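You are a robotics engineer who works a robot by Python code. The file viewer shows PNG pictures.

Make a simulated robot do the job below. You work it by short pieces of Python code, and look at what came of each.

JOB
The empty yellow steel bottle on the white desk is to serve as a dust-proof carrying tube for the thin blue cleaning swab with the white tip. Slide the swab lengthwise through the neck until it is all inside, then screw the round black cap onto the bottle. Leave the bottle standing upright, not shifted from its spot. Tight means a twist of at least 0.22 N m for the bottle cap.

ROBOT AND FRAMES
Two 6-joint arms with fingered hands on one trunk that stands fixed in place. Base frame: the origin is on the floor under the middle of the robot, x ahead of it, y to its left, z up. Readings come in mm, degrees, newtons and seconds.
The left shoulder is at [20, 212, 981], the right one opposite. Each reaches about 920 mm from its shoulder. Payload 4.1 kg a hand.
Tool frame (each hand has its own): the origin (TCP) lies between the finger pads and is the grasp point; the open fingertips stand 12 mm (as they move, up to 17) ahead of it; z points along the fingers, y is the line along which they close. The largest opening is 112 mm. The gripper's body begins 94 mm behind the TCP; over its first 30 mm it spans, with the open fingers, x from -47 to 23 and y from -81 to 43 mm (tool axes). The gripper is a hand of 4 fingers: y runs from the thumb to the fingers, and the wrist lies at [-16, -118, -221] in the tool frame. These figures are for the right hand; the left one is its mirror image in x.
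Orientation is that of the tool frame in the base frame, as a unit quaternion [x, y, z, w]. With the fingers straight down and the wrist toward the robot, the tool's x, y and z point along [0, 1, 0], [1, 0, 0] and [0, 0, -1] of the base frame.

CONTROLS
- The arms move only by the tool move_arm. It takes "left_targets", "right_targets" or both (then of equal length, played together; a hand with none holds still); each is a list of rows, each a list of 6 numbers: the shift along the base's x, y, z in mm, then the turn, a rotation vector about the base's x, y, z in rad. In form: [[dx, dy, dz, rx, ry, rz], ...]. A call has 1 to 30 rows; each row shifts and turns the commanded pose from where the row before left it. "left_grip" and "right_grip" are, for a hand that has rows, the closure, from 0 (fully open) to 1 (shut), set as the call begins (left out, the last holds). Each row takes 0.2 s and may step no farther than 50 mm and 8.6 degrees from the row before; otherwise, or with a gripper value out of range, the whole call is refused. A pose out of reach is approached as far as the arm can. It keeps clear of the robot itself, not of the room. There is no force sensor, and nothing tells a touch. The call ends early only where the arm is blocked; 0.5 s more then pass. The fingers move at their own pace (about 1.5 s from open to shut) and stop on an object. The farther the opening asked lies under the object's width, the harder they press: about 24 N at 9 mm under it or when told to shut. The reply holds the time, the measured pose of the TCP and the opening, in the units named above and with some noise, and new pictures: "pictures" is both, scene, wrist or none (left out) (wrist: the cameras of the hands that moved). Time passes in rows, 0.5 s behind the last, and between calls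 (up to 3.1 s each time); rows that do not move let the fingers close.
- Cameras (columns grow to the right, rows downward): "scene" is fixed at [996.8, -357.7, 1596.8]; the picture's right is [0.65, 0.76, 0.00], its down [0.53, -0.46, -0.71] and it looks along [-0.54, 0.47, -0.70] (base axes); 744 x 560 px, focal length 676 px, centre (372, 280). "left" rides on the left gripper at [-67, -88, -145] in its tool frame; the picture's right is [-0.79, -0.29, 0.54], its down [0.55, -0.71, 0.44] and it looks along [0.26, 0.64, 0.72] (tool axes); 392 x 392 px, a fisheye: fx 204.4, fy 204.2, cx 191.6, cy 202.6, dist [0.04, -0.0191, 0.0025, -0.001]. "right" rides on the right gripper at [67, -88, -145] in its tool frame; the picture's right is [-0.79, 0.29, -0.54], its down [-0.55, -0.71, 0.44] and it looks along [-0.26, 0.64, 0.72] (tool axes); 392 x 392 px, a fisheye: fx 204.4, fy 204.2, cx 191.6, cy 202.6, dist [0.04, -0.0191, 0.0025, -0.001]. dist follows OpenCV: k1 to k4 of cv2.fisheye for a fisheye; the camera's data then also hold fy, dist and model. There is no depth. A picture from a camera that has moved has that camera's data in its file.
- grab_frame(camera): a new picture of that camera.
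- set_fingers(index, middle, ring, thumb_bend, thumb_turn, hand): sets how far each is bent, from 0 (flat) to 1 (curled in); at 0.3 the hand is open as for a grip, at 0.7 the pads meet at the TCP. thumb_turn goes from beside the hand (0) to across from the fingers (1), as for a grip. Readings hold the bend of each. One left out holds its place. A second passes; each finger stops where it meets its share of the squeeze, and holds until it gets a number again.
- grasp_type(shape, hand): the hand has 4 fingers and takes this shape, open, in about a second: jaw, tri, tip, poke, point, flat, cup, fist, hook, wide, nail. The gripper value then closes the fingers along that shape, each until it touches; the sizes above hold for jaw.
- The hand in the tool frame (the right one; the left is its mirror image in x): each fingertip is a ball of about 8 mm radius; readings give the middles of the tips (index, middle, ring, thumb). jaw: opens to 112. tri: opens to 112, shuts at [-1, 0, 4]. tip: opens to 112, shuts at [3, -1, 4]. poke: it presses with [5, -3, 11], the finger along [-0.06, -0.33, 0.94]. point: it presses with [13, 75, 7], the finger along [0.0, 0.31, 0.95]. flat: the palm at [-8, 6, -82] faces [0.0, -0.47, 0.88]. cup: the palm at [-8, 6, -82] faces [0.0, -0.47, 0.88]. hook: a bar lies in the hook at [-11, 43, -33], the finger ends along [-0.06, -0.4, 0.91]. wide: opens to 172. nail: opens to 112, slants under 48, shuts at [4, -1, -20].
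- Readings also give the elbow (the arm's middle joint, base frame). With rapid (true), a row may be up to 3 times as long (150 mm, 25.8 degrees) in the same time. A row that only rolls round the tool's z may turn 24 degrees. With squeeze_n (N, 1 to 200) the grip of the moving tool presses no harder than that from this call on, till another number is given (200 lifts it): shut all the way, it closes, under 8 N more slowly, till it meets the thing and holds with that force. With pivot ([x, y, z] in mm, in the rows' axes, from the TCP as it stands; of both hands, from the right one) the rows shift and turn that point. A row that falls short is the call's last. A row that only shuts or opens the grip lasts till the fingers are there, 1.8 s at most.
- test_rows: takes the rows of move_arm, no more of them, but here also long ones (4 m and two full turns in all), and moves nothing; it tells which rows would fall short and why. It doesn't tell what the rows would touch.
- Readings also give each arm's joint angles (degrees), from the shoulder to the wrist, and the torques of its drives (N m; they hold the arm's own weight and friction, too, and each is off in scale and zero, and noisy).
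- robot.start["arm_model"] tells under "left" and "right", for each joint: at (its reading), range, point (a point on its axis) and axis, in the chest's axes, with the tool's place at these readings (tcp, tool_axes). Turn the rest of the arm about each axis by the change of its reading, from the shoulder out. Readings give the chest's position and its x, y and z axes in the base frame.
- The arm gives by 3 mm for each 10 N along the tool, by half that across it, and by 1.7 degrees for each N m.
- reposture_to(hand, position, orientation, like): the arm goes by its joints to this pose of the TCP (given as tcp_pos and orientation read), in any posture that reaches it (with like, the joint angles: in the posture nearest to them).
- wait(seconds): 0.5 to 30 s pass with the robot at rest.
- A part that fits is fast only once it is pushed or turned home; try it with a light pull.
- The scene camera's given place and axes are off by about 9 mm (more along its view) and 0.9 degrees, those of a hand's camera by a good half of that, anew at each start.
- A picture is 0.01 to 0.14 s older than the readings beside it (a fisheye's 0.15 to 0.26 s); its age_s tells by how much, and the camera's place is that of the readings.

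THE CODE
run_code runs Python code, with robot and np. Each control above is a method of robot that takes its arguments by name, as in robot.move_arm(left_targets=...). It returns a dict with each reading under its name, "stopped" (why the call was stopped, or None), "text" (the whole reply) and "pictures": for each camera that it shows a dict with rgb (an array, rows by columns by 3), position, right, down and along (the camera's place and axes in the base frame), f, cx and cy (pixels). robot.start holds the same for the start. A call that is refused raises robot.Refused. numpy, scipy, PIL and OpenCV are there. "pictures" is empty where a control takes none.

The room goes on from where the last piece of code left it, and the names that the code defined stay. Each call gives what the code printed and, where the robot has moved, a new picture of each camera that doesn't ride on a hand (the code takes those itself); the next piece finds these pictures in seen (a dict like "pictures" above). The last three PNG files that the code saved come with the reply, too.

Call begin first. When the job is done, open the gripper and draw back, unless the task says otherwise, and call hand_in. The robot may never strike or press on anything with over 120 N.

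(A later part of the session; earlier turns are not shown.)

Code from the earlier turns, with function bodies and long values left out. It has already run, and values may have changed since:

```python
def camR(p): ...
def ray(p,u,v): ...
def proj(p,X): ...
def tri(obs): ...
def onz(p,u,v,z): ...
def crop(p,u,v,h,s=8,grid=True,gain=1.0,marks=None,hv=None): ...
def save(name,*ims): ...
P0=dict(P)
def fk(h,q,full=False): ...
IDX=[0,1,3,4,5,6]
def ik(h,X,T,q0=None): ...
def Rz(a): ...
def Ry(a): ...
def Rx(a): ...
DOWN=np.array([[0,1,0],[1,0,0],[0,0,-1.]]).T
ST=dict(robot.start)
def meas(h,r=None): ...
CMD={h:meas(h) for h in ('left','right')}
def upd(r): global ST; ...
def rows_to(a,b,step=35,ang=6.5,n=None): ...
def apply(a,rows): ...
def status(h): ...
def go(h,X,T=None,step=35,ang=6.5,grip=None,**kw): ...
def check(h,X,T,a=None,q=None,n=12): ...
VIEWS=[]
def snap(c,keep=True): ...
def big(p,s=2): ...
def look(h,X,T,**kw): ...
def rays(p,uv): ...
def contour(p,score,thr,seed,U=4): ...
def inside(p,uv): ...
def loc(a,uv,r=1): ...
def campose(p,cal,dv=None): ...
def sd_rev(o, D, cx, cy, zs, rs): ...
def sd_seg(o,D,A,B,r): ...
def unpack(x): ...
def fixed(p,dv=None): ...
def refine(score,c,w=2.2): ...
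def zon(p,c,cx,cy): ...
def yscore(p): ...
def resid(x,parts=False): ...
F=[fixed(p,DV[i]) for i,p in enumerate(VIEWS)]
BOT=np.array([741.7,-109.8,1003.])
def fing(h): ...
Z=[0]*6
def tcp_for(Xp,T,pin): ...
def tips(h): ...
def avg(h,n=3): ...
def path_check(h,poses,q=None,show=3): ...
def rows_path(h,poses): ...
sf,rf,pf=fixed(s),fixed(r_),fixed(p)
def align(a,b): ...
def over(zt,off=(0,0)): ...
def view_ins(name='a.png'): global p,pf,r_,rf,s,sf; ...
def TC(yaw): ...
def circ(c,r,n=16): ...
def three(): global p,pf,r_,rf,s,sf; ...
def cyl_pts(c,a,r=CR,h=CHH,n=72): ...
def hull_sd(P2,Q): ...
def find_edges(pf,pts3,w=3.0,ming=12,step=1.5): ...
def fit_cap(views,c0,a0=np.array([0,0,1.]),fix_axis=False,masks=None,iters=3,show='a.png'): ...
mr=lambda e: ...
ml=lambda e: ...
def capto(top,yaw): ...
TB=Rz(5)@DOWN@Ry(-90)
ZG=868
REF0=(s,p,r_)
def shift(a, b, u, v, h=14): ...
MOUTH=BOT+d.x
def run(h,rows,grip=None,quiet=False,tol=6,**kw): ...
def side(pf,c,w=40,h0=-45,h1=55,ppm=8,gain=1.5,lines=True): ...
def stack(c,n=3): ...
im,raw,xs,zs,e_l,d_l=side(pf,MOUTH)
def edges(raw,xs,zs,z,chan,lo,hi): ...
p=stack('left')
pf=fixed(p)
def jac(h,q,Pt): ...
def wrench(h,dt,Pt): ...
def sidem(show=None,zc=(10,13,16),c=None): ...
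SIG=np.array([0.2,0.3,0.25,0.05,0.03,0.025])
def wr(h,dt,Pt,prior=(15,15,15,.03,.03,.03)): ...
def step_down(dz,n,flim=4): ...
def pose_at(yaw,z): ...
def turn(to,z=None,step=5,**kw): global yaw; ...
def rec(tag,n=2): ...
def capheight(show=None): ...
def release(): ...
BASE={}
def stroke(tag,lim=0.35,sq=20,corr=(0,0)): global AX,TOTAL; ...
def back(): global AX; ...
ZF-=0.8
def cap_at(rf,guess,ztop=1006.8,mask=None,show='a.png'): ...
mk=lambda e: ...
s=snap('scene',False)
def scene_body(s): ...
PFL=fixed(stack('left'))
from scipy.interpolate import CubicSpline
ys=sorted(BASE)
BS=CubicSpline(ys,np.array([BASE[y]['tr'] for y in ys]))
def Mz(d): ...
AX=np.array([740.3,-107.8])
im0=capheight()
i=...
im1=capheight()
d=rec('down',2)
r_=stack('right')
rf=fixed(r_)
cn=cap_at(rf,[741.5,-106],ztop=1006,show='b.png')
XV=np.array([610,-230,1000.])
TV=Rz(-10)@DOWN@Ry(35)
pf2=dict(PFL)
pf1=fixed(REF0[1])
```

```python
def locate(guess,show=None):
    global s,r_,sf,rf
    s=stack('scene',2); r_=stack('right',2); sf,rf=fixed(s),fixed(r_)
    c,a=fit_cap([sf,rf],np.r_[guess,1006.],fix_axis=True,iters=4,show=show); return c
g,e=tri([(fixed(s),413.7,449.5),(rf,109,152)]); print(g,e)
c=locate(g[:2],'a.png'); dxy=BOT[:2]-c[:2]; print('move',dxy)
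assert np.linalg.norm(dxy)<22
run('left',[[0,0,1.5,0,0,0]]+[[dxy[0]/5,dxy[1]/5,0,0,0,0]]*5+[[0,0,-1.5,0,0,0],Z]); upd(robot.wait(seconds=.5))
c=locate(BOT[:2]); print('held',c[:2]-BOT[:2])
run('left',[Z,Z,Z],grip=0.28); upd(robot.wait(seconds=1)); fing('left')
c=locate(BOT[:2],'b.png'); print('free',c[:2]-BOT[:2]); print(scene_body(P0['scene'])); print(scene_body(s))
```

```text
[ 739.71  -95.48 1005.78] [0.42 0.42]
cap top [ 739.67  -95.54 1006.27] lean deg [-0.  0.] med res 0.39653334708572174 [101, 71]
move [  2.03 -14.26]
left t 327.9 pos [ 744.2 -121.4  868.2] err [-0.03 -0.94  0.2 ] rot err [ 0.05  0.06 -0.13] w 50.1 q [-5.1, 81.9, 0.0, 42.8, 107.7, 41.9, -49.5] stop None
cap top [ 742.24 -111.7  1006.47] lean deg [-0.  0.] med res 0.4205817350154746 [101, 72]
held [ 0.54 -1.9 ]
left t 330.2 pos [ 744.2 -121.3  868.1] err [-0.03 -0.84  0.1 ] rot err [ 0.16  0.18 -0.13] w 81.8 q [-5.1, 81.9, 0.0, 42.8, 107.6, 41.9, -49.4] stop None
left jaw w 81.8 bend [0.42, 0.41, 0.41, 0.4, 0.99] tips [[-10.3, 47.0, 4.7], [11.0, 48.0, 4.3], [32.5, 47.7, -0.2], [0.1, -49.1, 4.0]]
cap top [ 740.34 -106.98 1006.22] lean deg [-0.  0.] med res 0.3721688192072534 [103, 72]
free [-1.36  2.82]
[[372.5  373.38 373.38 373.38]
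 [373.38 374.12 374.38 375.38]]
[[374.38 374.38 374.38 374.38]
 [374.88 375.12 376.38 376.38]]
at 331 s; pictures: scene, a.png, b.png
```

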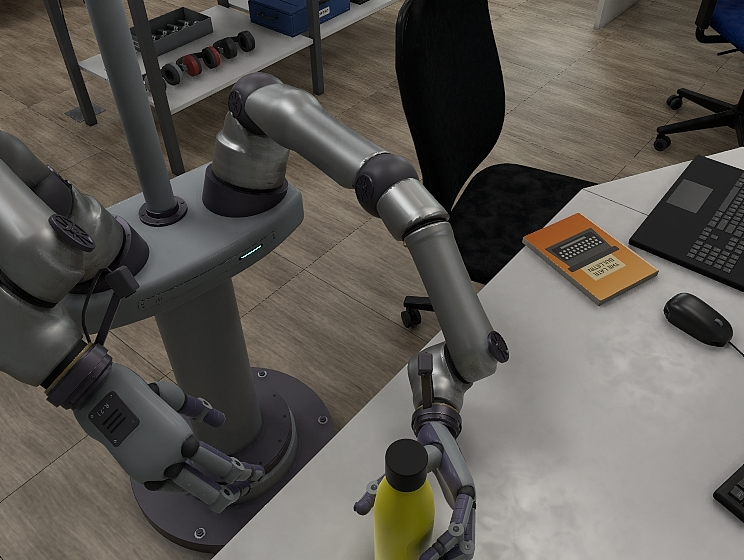

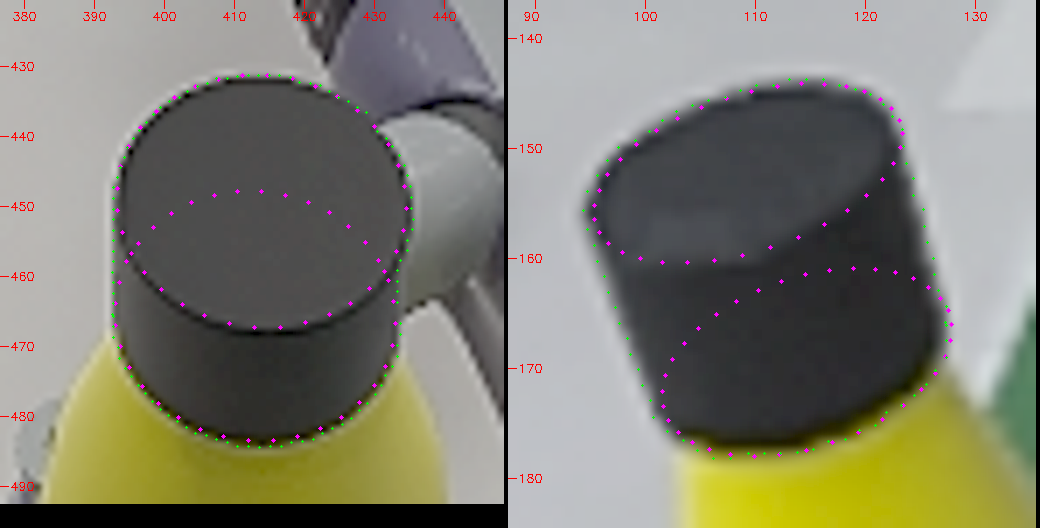

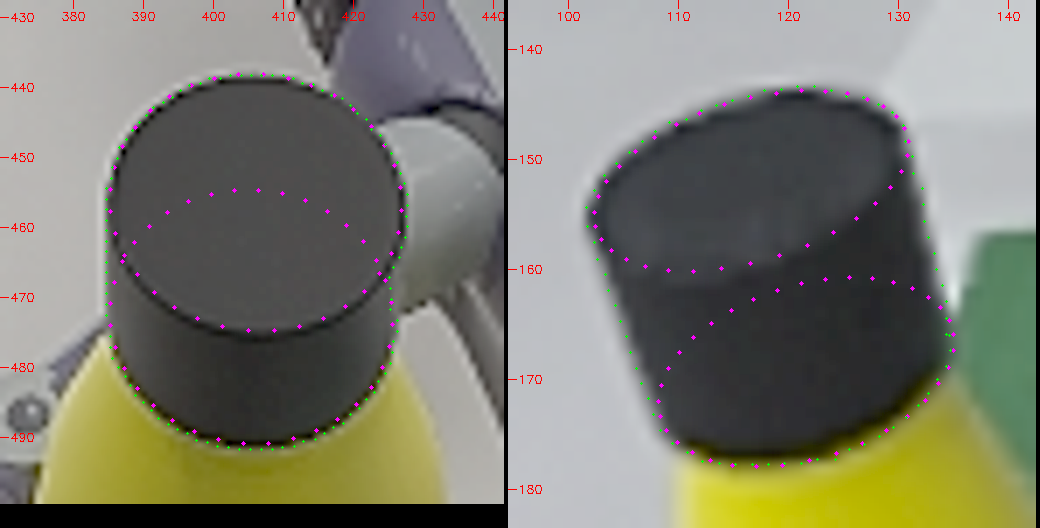

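```python
Xn=np.array([c[0],c[1],ZG])-TB[:,2]*3.3+[0.6,0.6,0]; go('left',Xn,TB,step=5)
run('left',[Z,Z],grip=1.0,squeeze_n=6,quiet=True); upd(robot.wait(seconds=.5)); fing('left')
c=locate(c[:2]); dxy=BOT[:2]-c[:2]; print('held',-dxy); assert np.linalg.norm(dxy)<8
run('left',[[0,0,1.2,0,0,0]]+[[dxy[0]/3,dxy[1]/3,0,0,0,0]]*3+[[0,0,-1.2,0,0,0],Z]); upd(robot.wait(seconds=.5))
run('left',[Z,Z,Z],grip=0.25); upd(robot.wait(seconds=1.5)); fing('left')
c=locate(BOT[:2],'b.png'); print('free',c[:2]-BOT[:2]); print(scene_body(P0['scene'])); print(scene_body(s))
```

```text
left t 332.4 pos [ 740.7 -103.4  867.4] err [ 0.05 -0.3  -0.6 ] rot err [ 0.16  0.18 -0.13] w 81.8 q [-3.5, 80.1, 0.0, 46.1, 107.9, 43.6, -51.0] stop None
left jaw w 64.2 bend [0.48, 0.48, 0.48, 0.47, 1.0] tips [[-10.0, 38.8, 5.5], [10.7, 39.4, 3.5], [31.8, 37.6, 0.8], [0.3, -40.8, 4.2]]
cap top [ 739.35 -106.94 1006.13] lean deg [-0.  0.] med res 0.3734084214363236 [103, 72]
held [-2.35  2.86]
left t 335.5 pos [ 742.7 -107.1  867.9] err [-0.3  -1.14 -0.1 ] rot err [ 0.16  0.18 -0.13] w 63.5 q [-3.8, 80.6, 0.0, 44.9, 107.3, 43.1, -50.0] stop None
left t 337.6 pos [ 742.7 -106.2  867.9] err [-0.3  -0.24 -0.1 ] rot err [ 0.16  0.18 -0.13] w 85.7 q [-3.8, 80.8, 0.0, 44.8, 107.4, 43.1, -50.1] stop None
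left jaw w 85.7 bend [0.4, 0.4, 0.4, 0.39, 0.99] tips [[-10.6, 48.8, 5.0], [11.6, 50.5, 3.3], [32.7, 50.3, 0.4], [0.2, -50.4, 3.7]]
cap top [ 741.6  -109.78 1005.98] lean deg [-0. -0.] med res 0.396427361104287 [104, 72]
free [-0.1   0.02]
[[372.5  373.38 373.38 373.38]
 [373.38 374.12 374.38 375.38]]
[[372.5  373.38 373.38 373.38]
 [373.38 374.12 374.12 375.5 ]]
at 339 s; pictures: scene, b.png
```

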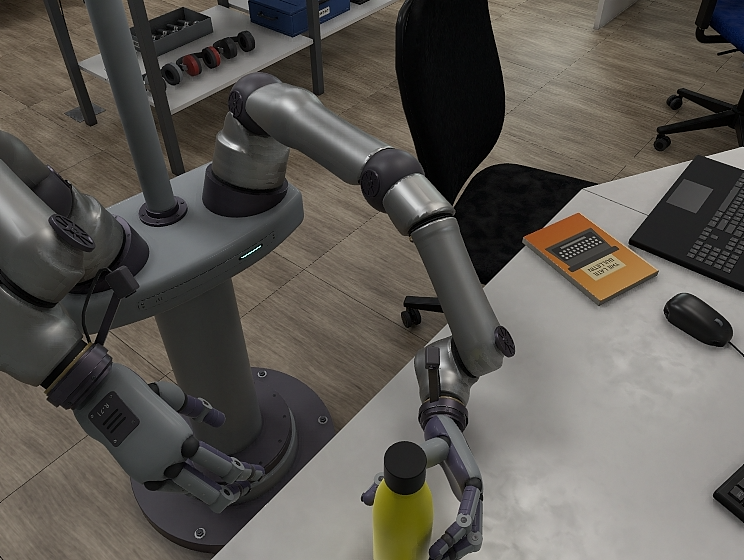

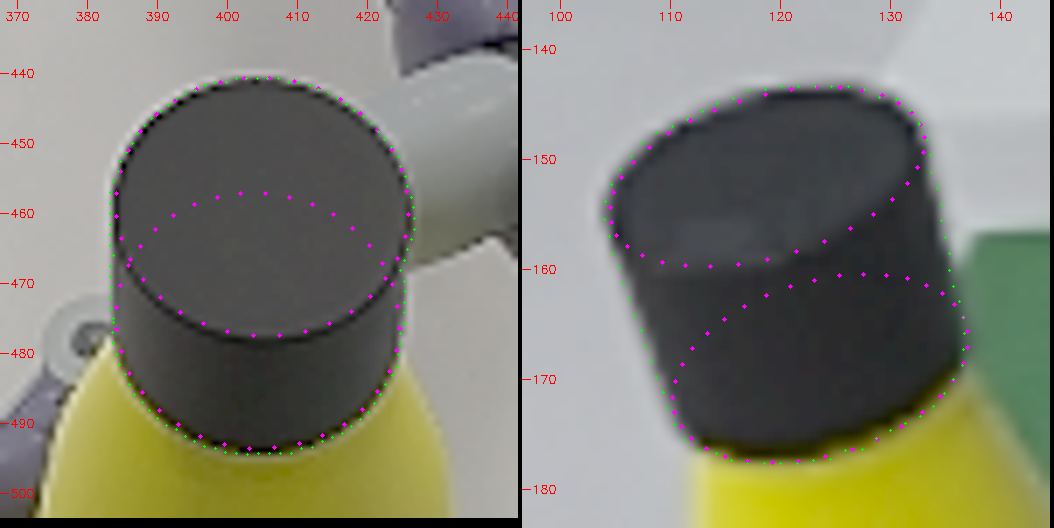

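```python
run('left',[Z,Z],grip=0.0,quiet=True); fing('left')
go('left',CMD['left'][0]-TB[:,2]*120+[0,0,10],TB,step=20)
X,T=np.array([620,200,1020.]),Rz(0)@DOWN@Ry(-65); print(check('left',X,T)); go('left',X,T,step=30)
X,T=np.array([520,-270,1090.]),Rz(-5)@DOWN@Ry(20); print(check('right',X,T)); go('right',X,T,step=30,grip=0.0)
upd(robot.grasp_type(shape='jaw',hand='right')); upd(robot.wait(seconds=2)); fing('right'); fing('left')
c=locate(BOT[:2]); print('final',c[:2]-BOT[:2],c[2]); p=snap('left',False)
for nm,uv in [('book',(600,265)),('mouse',(700,320)),('laptop',(680,200)),('chair',(420,312))]: print(nm,shift(P0['scene'],s,*uv,20))
save('a.png',big(p),big(r_))
```

```text
left jaw w 110.4 bend [0.3, 0.3, 0.3, 0.28, 0.97] tips [[-11.6, 62.9, 4.2], [10.6, 63.7, 4.3], [33.3, 64.1, 0.5], [-0.5, -64.1, 1.7]]
left t 342.4 pos [731.2  12.  877.6] err [-1.34 -1.59 -0.4 ] rot err [ 0.05  0.17 -0.13] w 110.4 q [6.2, 72.3, 0.0, 54.1, 100.5, 51.2, -48.5] stop None
(array([ 13.09,  34.72,   0.  ,  74.07,  60.54,  51.97, -28.79]), np.float64(3.5960249791389136e-12), np.float64(3.862113346873784))
left t 344.7 pos [ 617.6  199.  1020.1] err [-2.4 -1.   0.1] rot err [ 0.    0.18 -0.02] w 110.4 q [12.9, 34.6, 0.0, 74.3, 60.4, 51.9, -28.5] stop None
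(array([ -5.84,   7.74,   0.  ,  96.77, -10.76,  37.74,  16.81]), np.float64(5.738309708068132e-13), np.float64(2.7840923775229243))
right t 346.2 pos [ 519.6 -270.3 1091. ] err [-0.4 -0.3  1. ] rot err [ 0.12 -0.37  0.08] w 106.9 q [-5.8, 7.5, 0.0, 97.0, -10.7, 37.3, 16.7] stop None
right jaw w 107.1 bend [0.3, 0.3, 0.3, 0.33, 0.97] tips [[12.4, 62.7, 3.9], [-10.9, 64.1, 4.2], [-34.0, 64.6, 0.0], [-0.1, -63.9, 2.4]]
left jaw w 110.4 bend [0.3, 0.3, 0.3, 0.28, 0.97] tips [[-11.6, 62.9, 4.2], [10.6, 63.7, 4.3], [33.3, 64.1, 0.5], [-0.5, -64.1, 1.7]]
cap top [ 741.69 -109.77 1005.91] lean deg [-0.  0.] med res 0.3022570259750239 [104, 52]
final [-0.01  0.03] 1005.9071016760956
book (0.0, 0.0, 0.97)
mouse (0.0, 0.0, 1.0)
laptop (0.0, 0.0, 1.0)
chair (0.0, 0.0, 1.0)
at 349 s; pictures: scene, a.png
```

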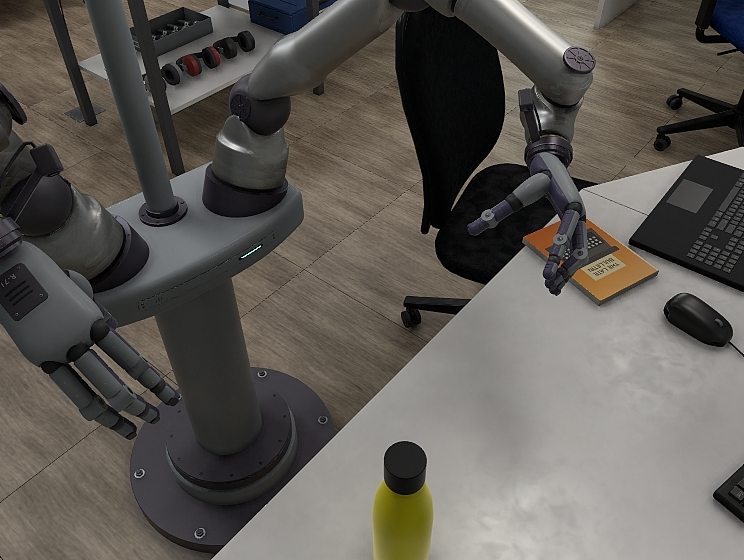

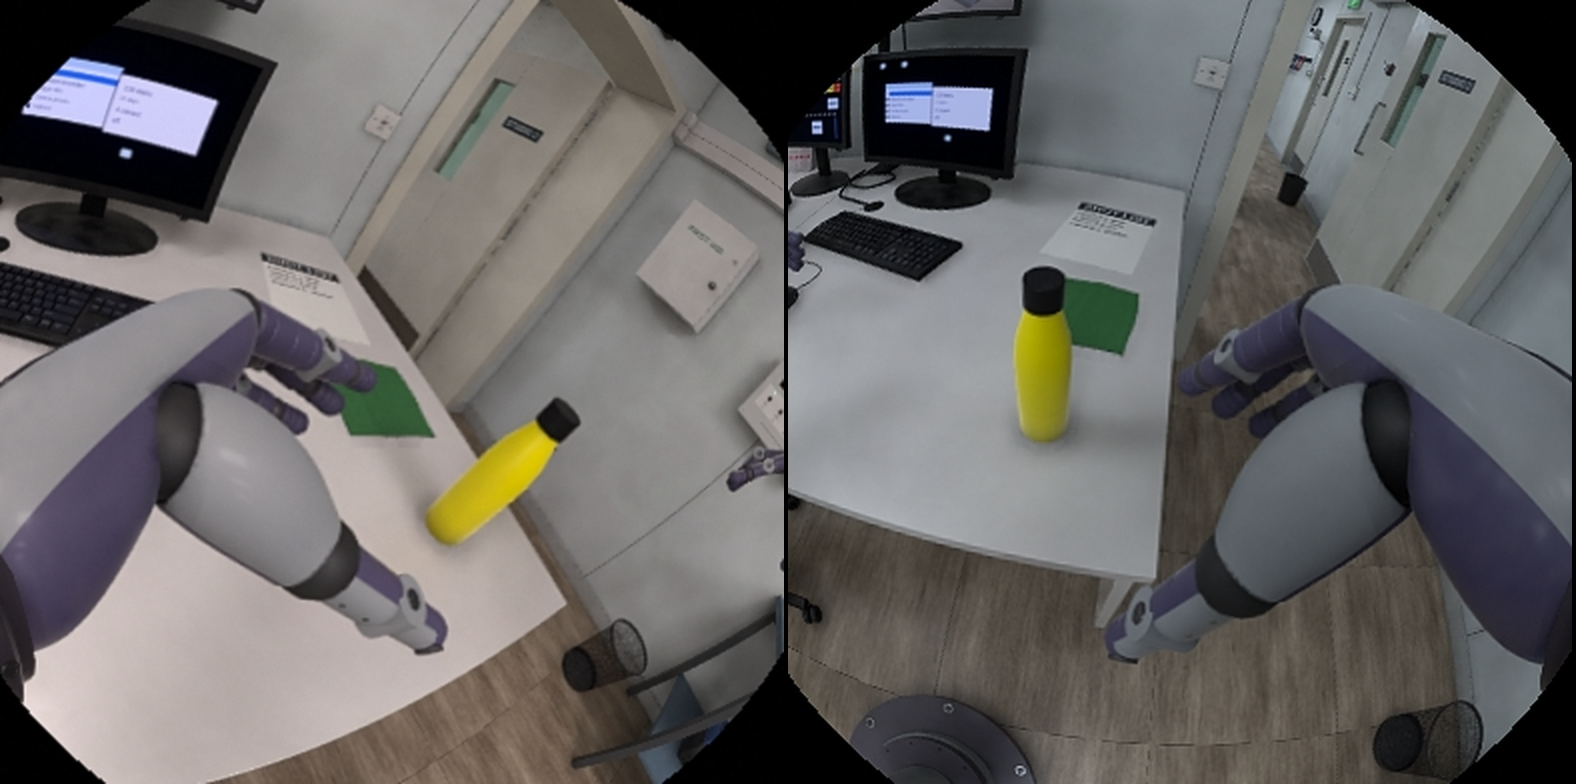

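Request:
hand_in()

```text
Handed in.
```

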